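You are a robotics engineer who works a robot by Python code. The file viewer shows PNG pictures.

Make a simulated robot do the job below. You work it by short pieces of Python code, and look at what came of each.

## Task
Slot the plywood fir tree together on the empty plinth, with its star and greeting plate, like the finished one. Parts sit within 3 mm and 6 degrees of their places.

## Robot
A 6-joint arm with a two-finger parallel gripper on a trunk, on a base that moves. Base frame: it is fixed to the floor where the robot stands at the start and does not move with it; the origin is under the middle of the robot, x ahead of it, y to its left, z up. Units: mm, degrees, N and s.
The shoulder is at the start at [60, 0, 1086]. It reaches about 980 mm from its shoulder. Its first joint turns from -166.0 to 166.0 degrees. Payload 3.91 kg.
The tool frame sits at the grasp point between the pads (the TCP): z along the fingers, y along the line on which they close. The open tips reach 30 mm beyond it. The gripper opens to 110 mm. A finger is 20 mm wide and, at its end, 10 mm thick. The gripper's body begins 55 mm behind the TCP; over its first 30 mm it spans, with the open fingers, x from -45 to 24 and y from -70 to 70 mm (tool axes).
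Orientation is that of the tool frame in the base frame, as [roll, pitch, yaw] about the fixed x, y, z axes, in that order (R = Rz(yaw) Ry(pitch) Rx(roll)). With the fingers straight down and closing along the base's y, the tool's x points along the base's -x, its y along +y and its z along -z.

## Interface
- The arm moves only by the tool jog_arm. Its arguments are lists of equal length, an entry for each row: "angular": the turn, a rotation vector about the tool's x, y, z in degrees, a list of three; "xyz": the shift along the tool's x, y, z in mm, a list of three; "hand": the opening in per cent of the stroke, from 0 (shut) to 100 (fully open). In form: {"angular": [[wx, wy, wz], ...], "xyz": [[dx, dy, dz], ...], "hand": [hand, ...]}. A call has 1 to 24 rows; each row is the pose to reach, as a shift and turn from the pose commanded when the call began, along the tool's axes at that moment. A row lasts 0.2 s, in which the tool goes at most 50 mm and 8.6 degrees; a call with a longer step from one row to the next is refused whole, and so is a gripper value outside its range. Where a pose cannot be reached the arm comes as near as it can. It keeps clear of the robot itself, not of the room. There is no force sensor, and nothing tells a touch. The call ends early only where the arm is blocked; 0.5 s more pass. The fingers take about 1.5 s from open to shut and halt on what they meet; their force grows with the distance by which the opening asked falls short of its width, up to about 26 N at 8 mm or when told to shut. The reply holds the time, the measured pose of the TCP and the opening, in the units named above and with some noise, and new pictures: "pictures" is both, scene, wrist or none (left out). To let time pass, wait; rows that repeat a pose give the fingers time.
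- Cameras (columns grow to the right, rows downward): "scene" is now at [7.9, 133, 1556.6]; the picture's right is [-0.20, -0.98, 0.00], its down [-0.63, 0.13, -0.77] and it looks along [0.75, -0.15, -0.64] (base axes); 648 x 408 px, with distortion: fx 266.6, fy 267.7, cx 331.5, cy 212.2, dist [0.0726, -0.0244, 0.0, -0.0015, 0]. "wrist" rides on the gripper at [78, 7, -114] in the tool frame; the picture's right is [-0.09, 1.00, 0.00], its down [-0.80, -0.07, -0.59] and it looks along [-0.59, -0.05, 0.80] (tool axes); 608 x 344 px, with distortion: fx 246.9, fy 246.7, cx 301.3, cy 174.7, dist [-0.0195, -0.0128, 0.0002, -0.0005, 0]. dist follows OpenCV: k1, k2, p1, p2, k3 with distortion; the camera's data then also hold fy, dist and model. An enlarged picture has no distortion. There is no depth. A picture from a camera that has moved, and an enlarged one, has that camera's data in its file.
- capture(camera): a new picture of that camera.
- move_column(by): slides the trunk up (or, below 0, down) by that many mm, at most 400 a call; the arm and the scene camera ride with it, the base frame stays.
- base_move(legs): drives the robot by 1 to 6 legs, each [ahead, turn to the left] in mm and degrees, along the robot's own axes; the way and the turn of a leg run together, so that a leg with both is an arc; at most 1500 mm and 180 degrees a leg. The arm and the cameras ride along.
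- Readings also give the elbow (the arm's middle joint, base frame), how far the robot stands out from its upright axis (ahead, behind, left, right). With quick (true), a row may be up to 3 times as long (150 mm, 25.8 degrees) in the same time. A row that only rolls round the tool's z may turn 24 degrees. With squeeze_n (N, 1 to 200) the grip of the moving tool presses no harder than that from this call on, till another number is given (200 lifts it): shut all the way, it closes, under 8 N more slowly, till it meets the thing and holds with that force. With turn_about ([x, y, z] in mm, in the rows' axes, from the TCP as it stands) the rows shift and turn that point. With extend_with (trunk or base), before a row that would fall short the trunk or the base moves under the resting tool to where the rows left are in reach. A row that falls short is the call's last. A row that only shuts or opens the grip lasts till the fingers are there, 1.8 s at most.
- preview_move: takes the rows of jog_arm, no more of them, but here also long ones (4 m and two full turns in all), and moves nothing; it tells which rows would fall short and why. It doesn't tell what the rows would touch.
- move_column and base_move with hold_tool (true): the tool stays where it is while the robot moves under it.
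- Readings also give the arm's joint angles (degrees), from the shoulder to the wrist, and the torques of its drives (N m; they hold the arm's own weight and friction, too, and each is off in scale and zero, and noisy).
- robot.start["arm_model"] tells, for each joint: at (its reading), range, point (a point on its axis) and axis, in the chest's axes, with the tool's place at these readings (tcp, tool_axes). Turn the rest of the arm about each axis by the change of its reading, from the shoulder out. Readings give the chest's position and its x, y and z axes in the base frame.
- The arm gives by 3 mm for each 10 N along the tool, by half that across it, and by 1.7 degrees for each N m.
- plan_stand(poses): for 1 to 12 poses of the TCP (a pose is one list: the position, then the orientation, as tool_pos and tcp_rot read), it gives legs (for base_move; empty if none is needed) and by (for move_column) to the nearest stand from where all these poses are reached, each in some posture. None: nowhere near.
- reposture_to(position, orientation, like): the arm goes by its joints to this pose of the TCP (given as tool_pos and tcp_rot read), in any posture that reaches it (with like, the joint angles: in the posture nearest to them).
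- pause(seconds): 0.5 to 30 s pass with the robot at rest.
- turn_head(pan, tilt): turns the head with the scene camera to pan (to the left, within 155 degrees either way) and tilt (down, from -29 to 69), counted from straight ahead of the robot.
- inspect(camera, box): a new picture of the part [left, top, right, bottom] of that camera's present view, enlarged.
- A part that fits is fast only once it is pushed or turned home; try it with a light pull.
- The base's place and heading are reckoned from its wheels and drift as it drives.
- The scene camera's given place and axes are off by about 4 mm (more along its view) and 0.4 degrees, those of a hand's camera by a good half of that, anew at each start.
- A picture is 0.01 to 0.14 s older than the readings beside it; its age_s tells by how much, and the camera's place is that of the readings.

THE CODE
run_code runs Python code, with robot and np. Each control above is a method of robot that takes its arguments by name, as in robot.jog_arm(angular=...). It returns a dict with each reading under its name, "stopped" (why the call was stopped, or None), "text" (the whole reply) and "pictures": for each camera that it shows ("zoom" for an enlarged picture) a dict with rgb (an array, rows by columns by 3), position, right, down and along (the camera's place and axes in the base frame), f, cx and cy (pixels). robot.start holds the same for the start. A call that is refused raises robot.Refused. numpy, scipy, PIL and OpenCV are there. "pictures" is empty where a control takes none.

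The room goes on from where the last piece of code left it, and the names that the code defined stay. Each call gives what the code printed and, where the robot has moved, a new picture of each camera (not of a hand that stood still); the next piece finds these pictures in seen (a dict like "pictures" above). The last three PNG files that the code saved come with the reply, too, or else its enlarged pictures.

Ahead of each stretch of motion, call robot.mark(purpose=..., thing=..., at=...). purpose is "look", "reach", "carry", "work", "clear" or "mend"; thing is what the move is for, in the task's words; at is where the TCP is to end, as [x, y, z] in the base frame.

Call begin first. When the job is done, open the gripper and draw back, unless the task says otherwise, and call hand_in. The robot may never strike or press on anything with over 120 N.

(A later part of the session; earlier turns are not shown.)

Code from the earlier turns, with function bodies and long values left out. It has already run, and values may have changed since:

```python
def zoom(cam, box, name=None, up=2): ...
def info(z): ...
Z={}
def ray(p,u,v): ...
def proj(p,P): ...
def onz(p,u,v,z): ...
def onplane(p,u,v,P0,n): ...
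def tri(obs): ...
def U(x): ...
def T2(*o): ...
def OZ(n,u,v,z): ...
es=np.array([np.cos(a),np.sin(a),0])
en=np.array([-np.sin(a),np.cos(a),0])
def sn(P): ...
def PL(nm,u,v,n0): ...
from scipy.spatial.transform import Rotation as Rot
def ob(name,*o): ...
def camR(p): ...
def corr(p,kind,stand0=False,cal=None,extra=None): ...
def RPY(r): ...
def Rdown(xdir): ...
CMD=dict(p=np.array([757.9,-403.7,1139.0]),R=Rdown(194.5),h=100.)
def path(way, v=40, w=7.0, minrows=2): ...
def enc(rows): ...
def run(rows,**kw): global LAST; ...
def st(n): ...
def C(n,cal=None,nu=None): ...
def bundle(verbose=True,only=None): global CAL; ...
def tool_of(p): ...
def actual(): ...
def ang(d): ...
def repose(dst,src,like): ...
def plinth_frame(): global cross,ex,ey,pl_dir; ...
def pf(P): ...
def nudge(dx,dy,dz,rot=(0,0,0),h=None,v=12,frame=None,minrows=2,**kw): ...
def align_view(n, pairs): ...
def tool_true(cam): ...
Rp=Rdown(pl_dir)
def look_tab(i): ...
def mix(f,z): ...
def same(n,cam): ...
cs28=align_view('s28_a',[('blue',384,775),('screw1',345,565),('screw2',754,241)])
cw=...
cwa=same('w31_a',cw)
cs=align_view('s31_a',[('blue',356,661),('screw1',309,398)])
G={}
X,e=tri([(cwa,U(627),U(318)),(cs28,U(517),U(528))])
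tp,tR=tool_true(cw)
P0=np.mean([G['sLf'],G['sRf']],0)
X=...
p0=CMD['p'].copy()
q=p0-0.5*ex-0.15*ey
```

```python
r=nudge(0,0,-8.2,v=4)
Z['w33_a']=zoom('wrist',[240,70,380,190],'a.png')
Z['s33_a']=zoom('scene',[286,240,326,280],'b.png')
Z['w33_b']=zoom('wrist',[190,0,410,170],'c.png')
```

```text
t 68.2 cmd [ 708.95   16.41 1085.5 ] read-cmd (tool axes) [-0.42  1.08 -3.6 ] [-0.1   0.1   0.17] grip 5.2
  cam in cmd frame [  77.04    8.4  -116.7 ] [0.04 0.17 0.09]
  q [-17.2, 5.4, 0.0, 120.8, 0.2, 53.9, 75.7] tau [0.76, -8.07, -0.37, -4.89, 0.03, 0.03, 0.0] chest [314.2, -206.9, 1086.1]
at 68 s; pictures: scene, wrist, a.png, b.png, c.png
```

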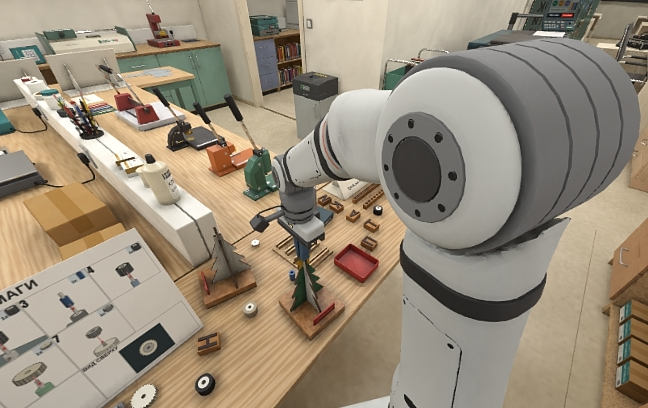

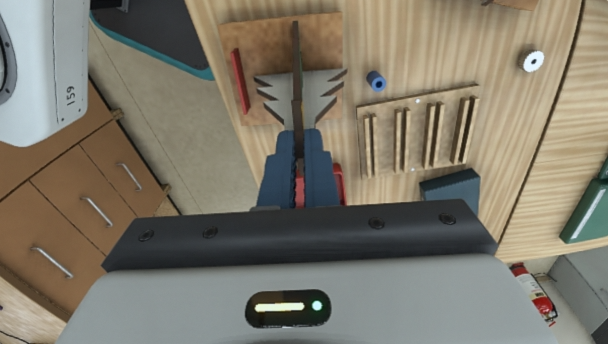

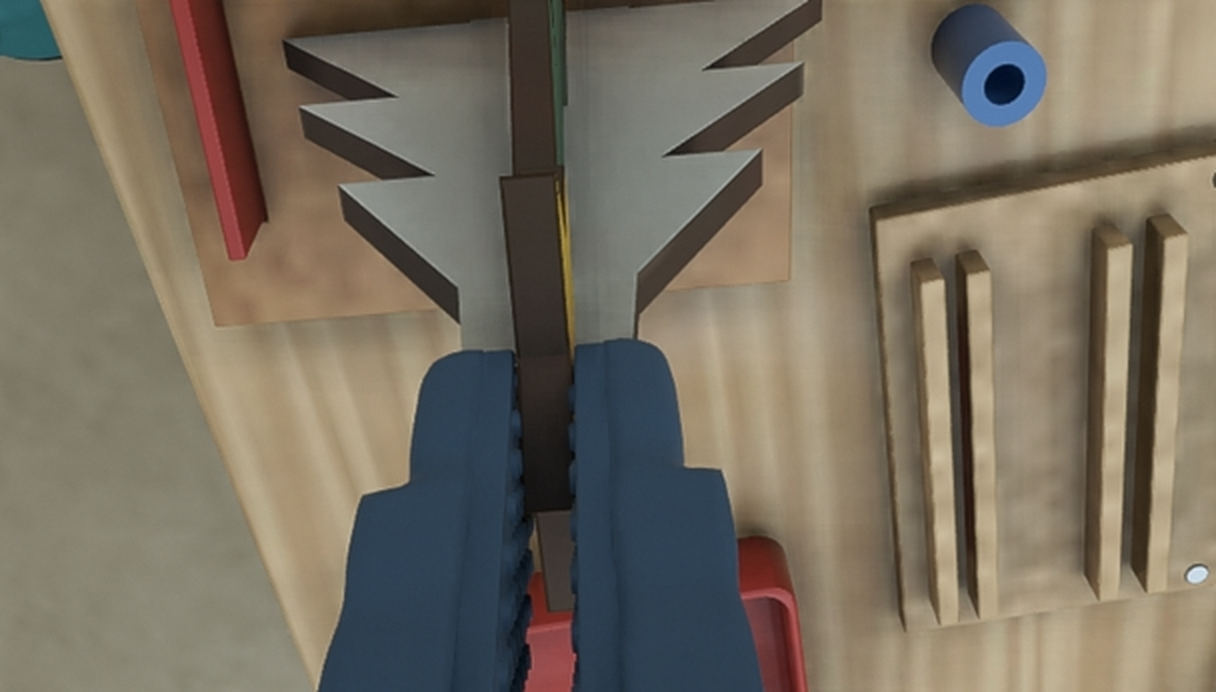

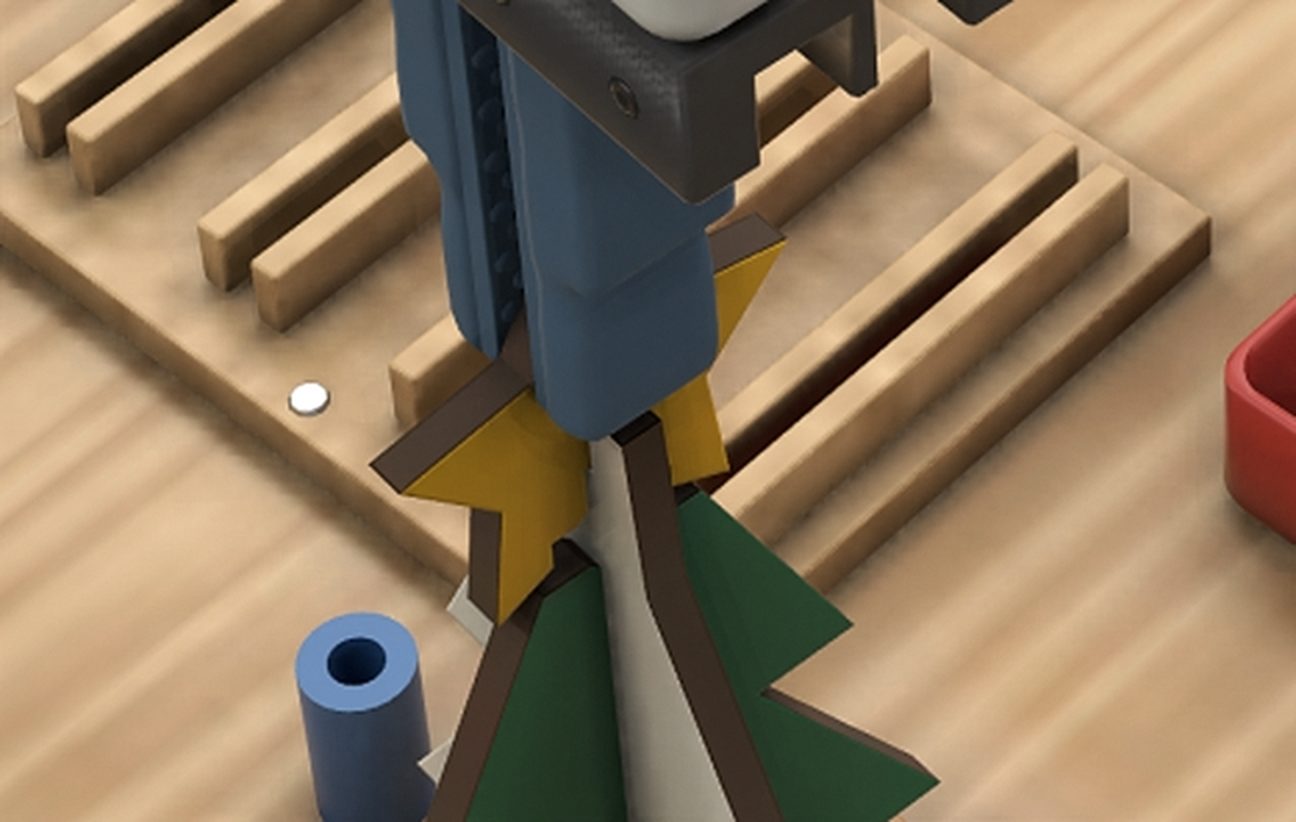

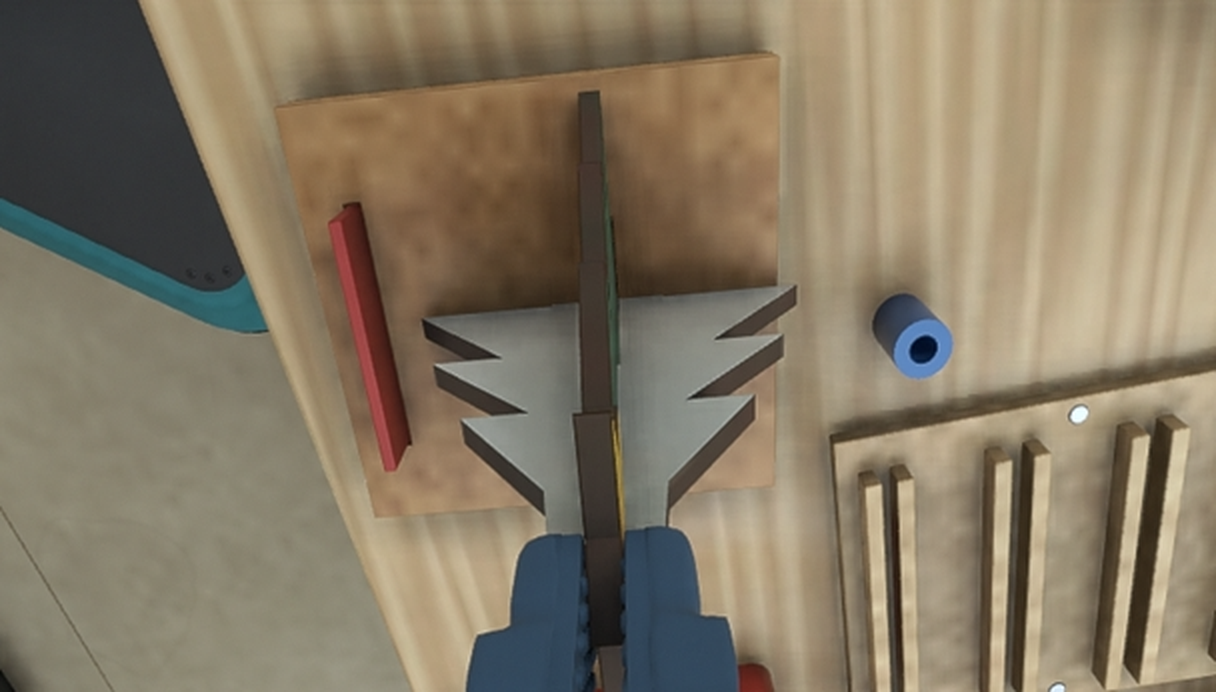

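```python
cw=align_view('w33_b',[('pa',779,55),('pd',277,107),('pc',375,518),('pb',774,485),('blue',923,348),('screw1',1078,414)])
cwa=same('w33_a',cw)
cs=align_view('s33_a',[('blue',356,661),('screw1',309,398)])
for nm,a,b in [('sLf',(500,177),(402,495)),('sLb',(556,173),(369,465)),('sRf',(548,611),(787,240))]:
    X,e=tri([(cwa,U(a[0]),U(a[1])),(cs,U(b[0]),U(b[1]))]); print(nm,pf(X),e)
print('finished star top',[ (pf(tri([(C('s0_fin'),U(a[0]),U(a[1])),(C('s1_fin'),U(b[0]),U(b[1]))])[0])) for a,b in [((552,43),(503,19)),((568,38),(521,14))]])
print('finished star side tip',[ (pf(tri([(C('s0_fin'),U(a[0]),U(a[1])),(C('s1_fin'),U(b[0]),U(b[1]))])[0])) for a,b in [((616,139),(543,126)),((632,131),(562,121))]])
```

```text
w33_b shift [-0.04  0.05 -0.03  0.33 -0.26  0.65] res 1.1174601154892514
s33_a shift [-0.   -0.01 -0.01  0.03  0.01 -0.01] res 0.33218772074997105
sLf [ 28.49  -1.86 171.43] [0.07, 0.07]
sLb [ 28.6    4.09 171.61] [0.05, 0.05]
sRf [-28.26  -1.99 171.68] [0.17, 0.17]
finished star top [array([117.3 , 217.94, 194.73]), array([112.12, 216.75, 194.22])]
finished star side tip [array([123.44, 190.45, 173.03]), array([118.25, 188.59, 173.34])]
at 68 s; pictures: none, as the robot has not moved
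```

```python
p0=CMD['p'].copy(); R=CMD['R']
end=p0+np.array([0,0,95])-en*110+es*70
robot.mark(purpose='clear',thing='star',at=end.round(0).tolist())
rows=[(p0+[0,0,3],R,0),(p0+[0,0,3],R,18),(p0+[0,0,12],R,24),(p0+[0,0,32],R,34),(p0+[0,0,58],R,48)]
for f,z,h in [(0.15,78,62),(0.42,90,76),(0.7,95,88),(0.92,95,97),(1,95,100)]:
    q=p0+f*(end-p0); q[2]=p0[2]+z; rows.append((q,R,h))
r=run(rows)
Z['s34_a']=zoom('scene',[276,245,348,342],'a.png')
Z['s34_b']=zoom('scene',[286,244,326,284],'b.png')
Z['s34_c']=zoom('scene',[185,190,400,350],'c.png')
```

```text
t 70.8 cmd [ 698.88 -113.58 1180.5 ] read-cmd (tool axes) [-1.43 -0.45 -0.2 ] [-0.1  -0.2   0.07] grip 110.0
  cam in cmd frame [  76.65    7.24 -113.8 ] [-0.05 -0.18  0.11]
  q [1.0, -8.7, 0.0, 120.3, -0.1, 68.2, 57.6] tau [0.29, -7.43, -0.14, -7.62, -0.15, 0.14, 0.09] chest [314.7, -206.6, 1086.0]
at 71 s; pictures: scene, wrist, a.png, b.png, c.png
```

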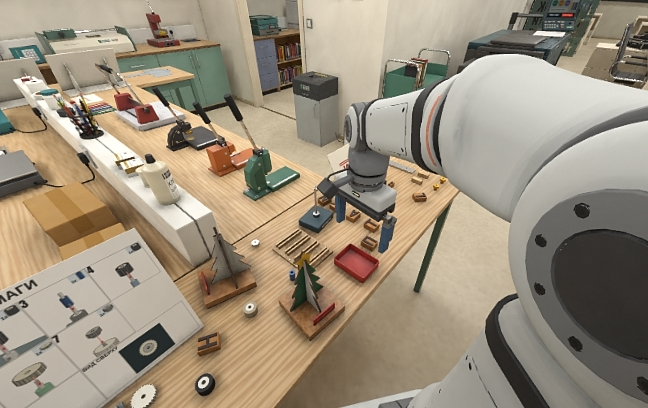

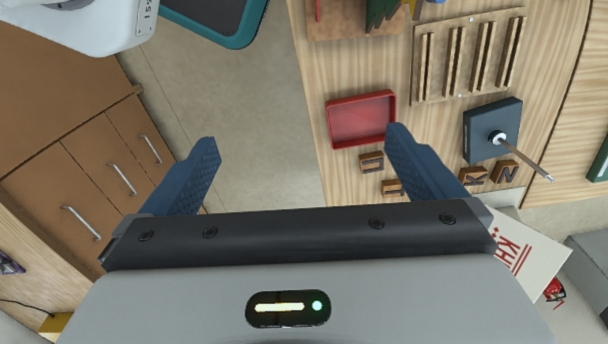

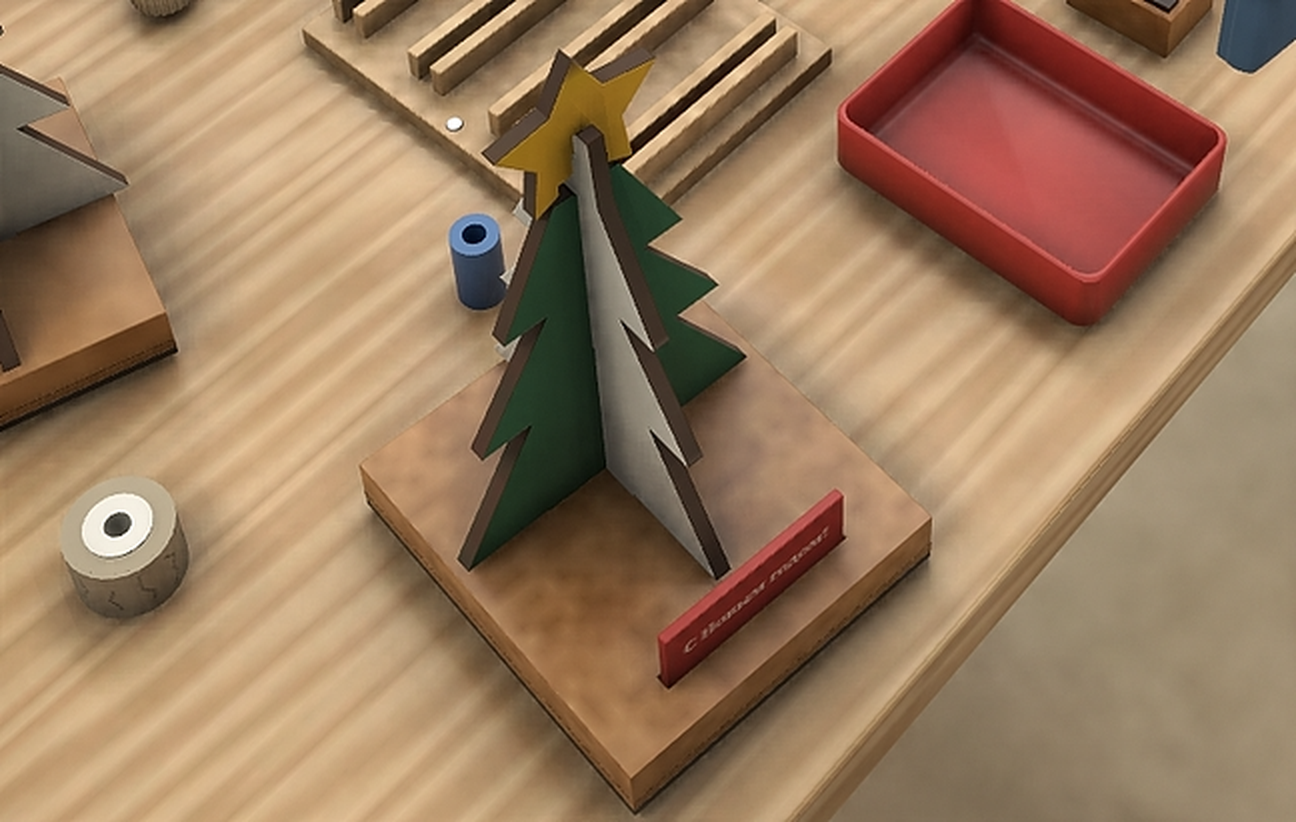

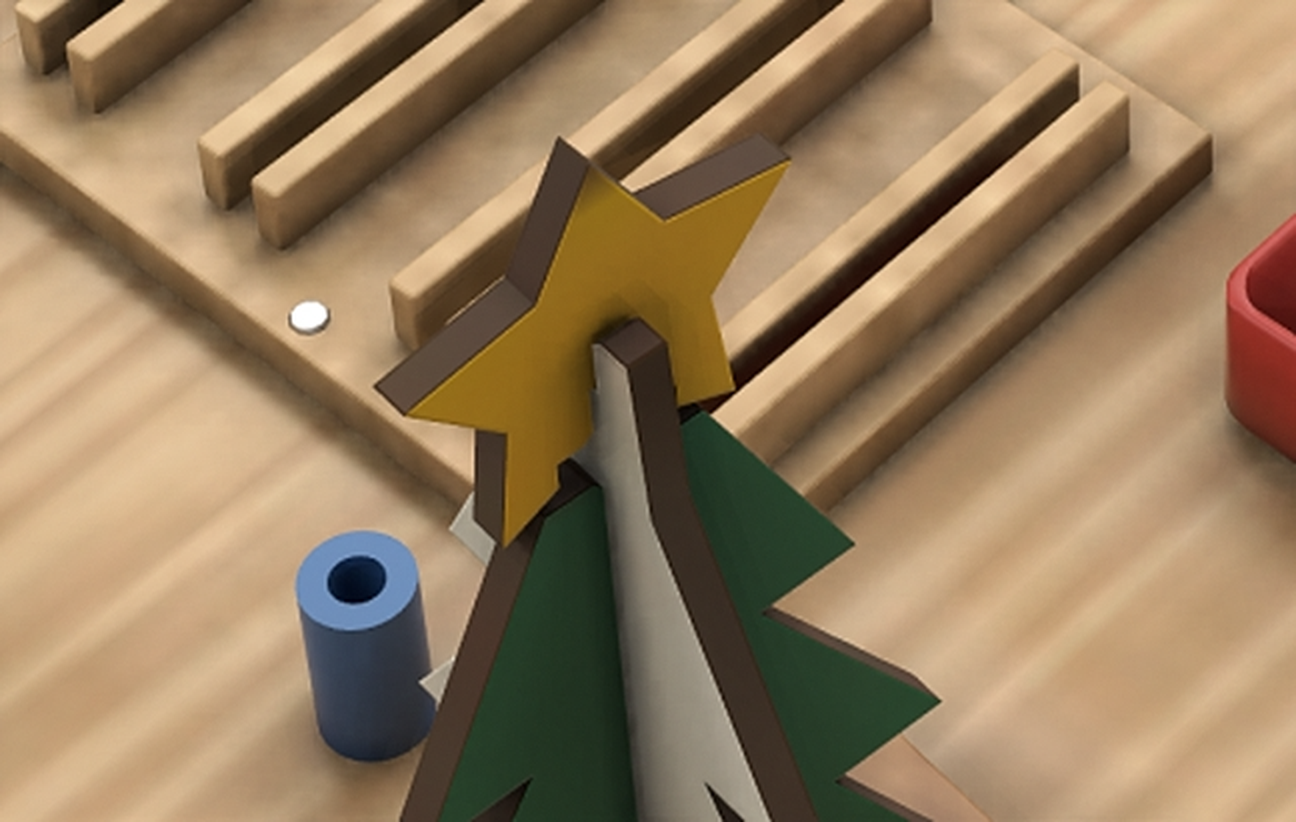

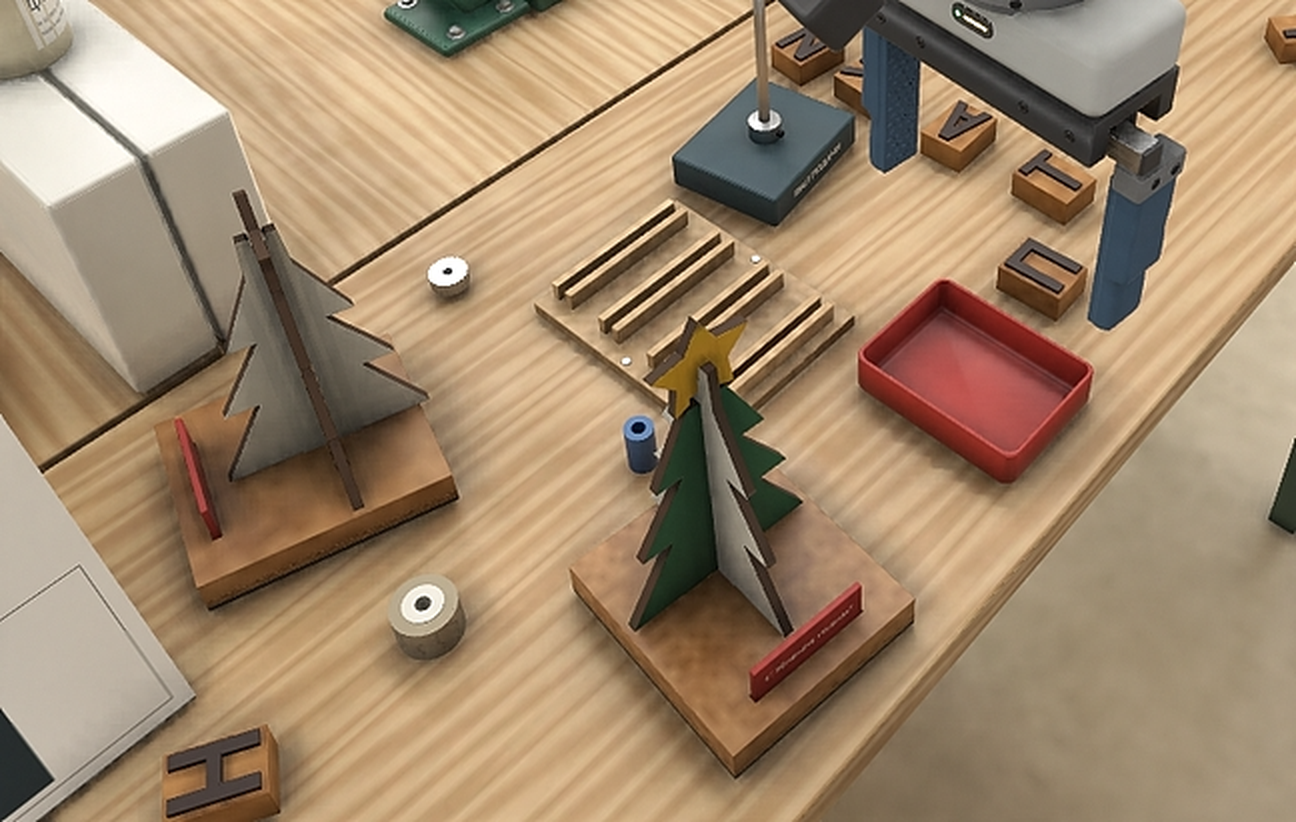

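```python
cs=align_view('s34_b',[('blue',356,580),('screw1',309,317)])
for nm,q in dict(top=(590,164),tipL=(407,417),tipR=(792,160),legL=(504,549),legR=(735,389)).items():
    print(nm,pf(onplane(cs,U(q[0]),U(q[1]),cross-3*ey,ey)))
cs=align_view('s34_a',[('blue',474,233),('pa',359,467),('pd',631,776),('pc',932,518)])
for nm,q in dict(plL=(668,644),plR=(844,495)).items():
    print(nm,pf(onplane(cs,U(q[0]),U(q[1]),cross-74*ey,ey)))
for nm,q in dict(gL=(470,571),gR=(747,355),wN=(716,580)).items():
    print(nm,pf(onz(cs,U(q[0]),U(q[1]),cross[2])))
```

```text
s34_b shift [-0.   -0.01 -0.01  0.02  0.    0.  ] res 0.35405914206239686
top [  0.47  -3.   193.41]
tipL [ 28.54  -3.   172.22]
tipR [-28.02  -3.   172.4 ]
legL [ 18.02  -3.   139.22]
legR [-17.12  -3.   139.41]
s34_a shift [-0.   -0.    0.   -0.04  0.01  0.03] res 0.821744561434059
plL [ 34.99 -74.    23.52]
plR [-35.93 -74.    24.27]
gL [57.53 -3.21  0.  ]
gR [-58.29  -2.63   0.  ]
wN [  3.13 -57.65   0.  ]
at 71 s; pictures: none, as the robot has not moved
```

Request:
hand_in()

```text
Handed in.
```

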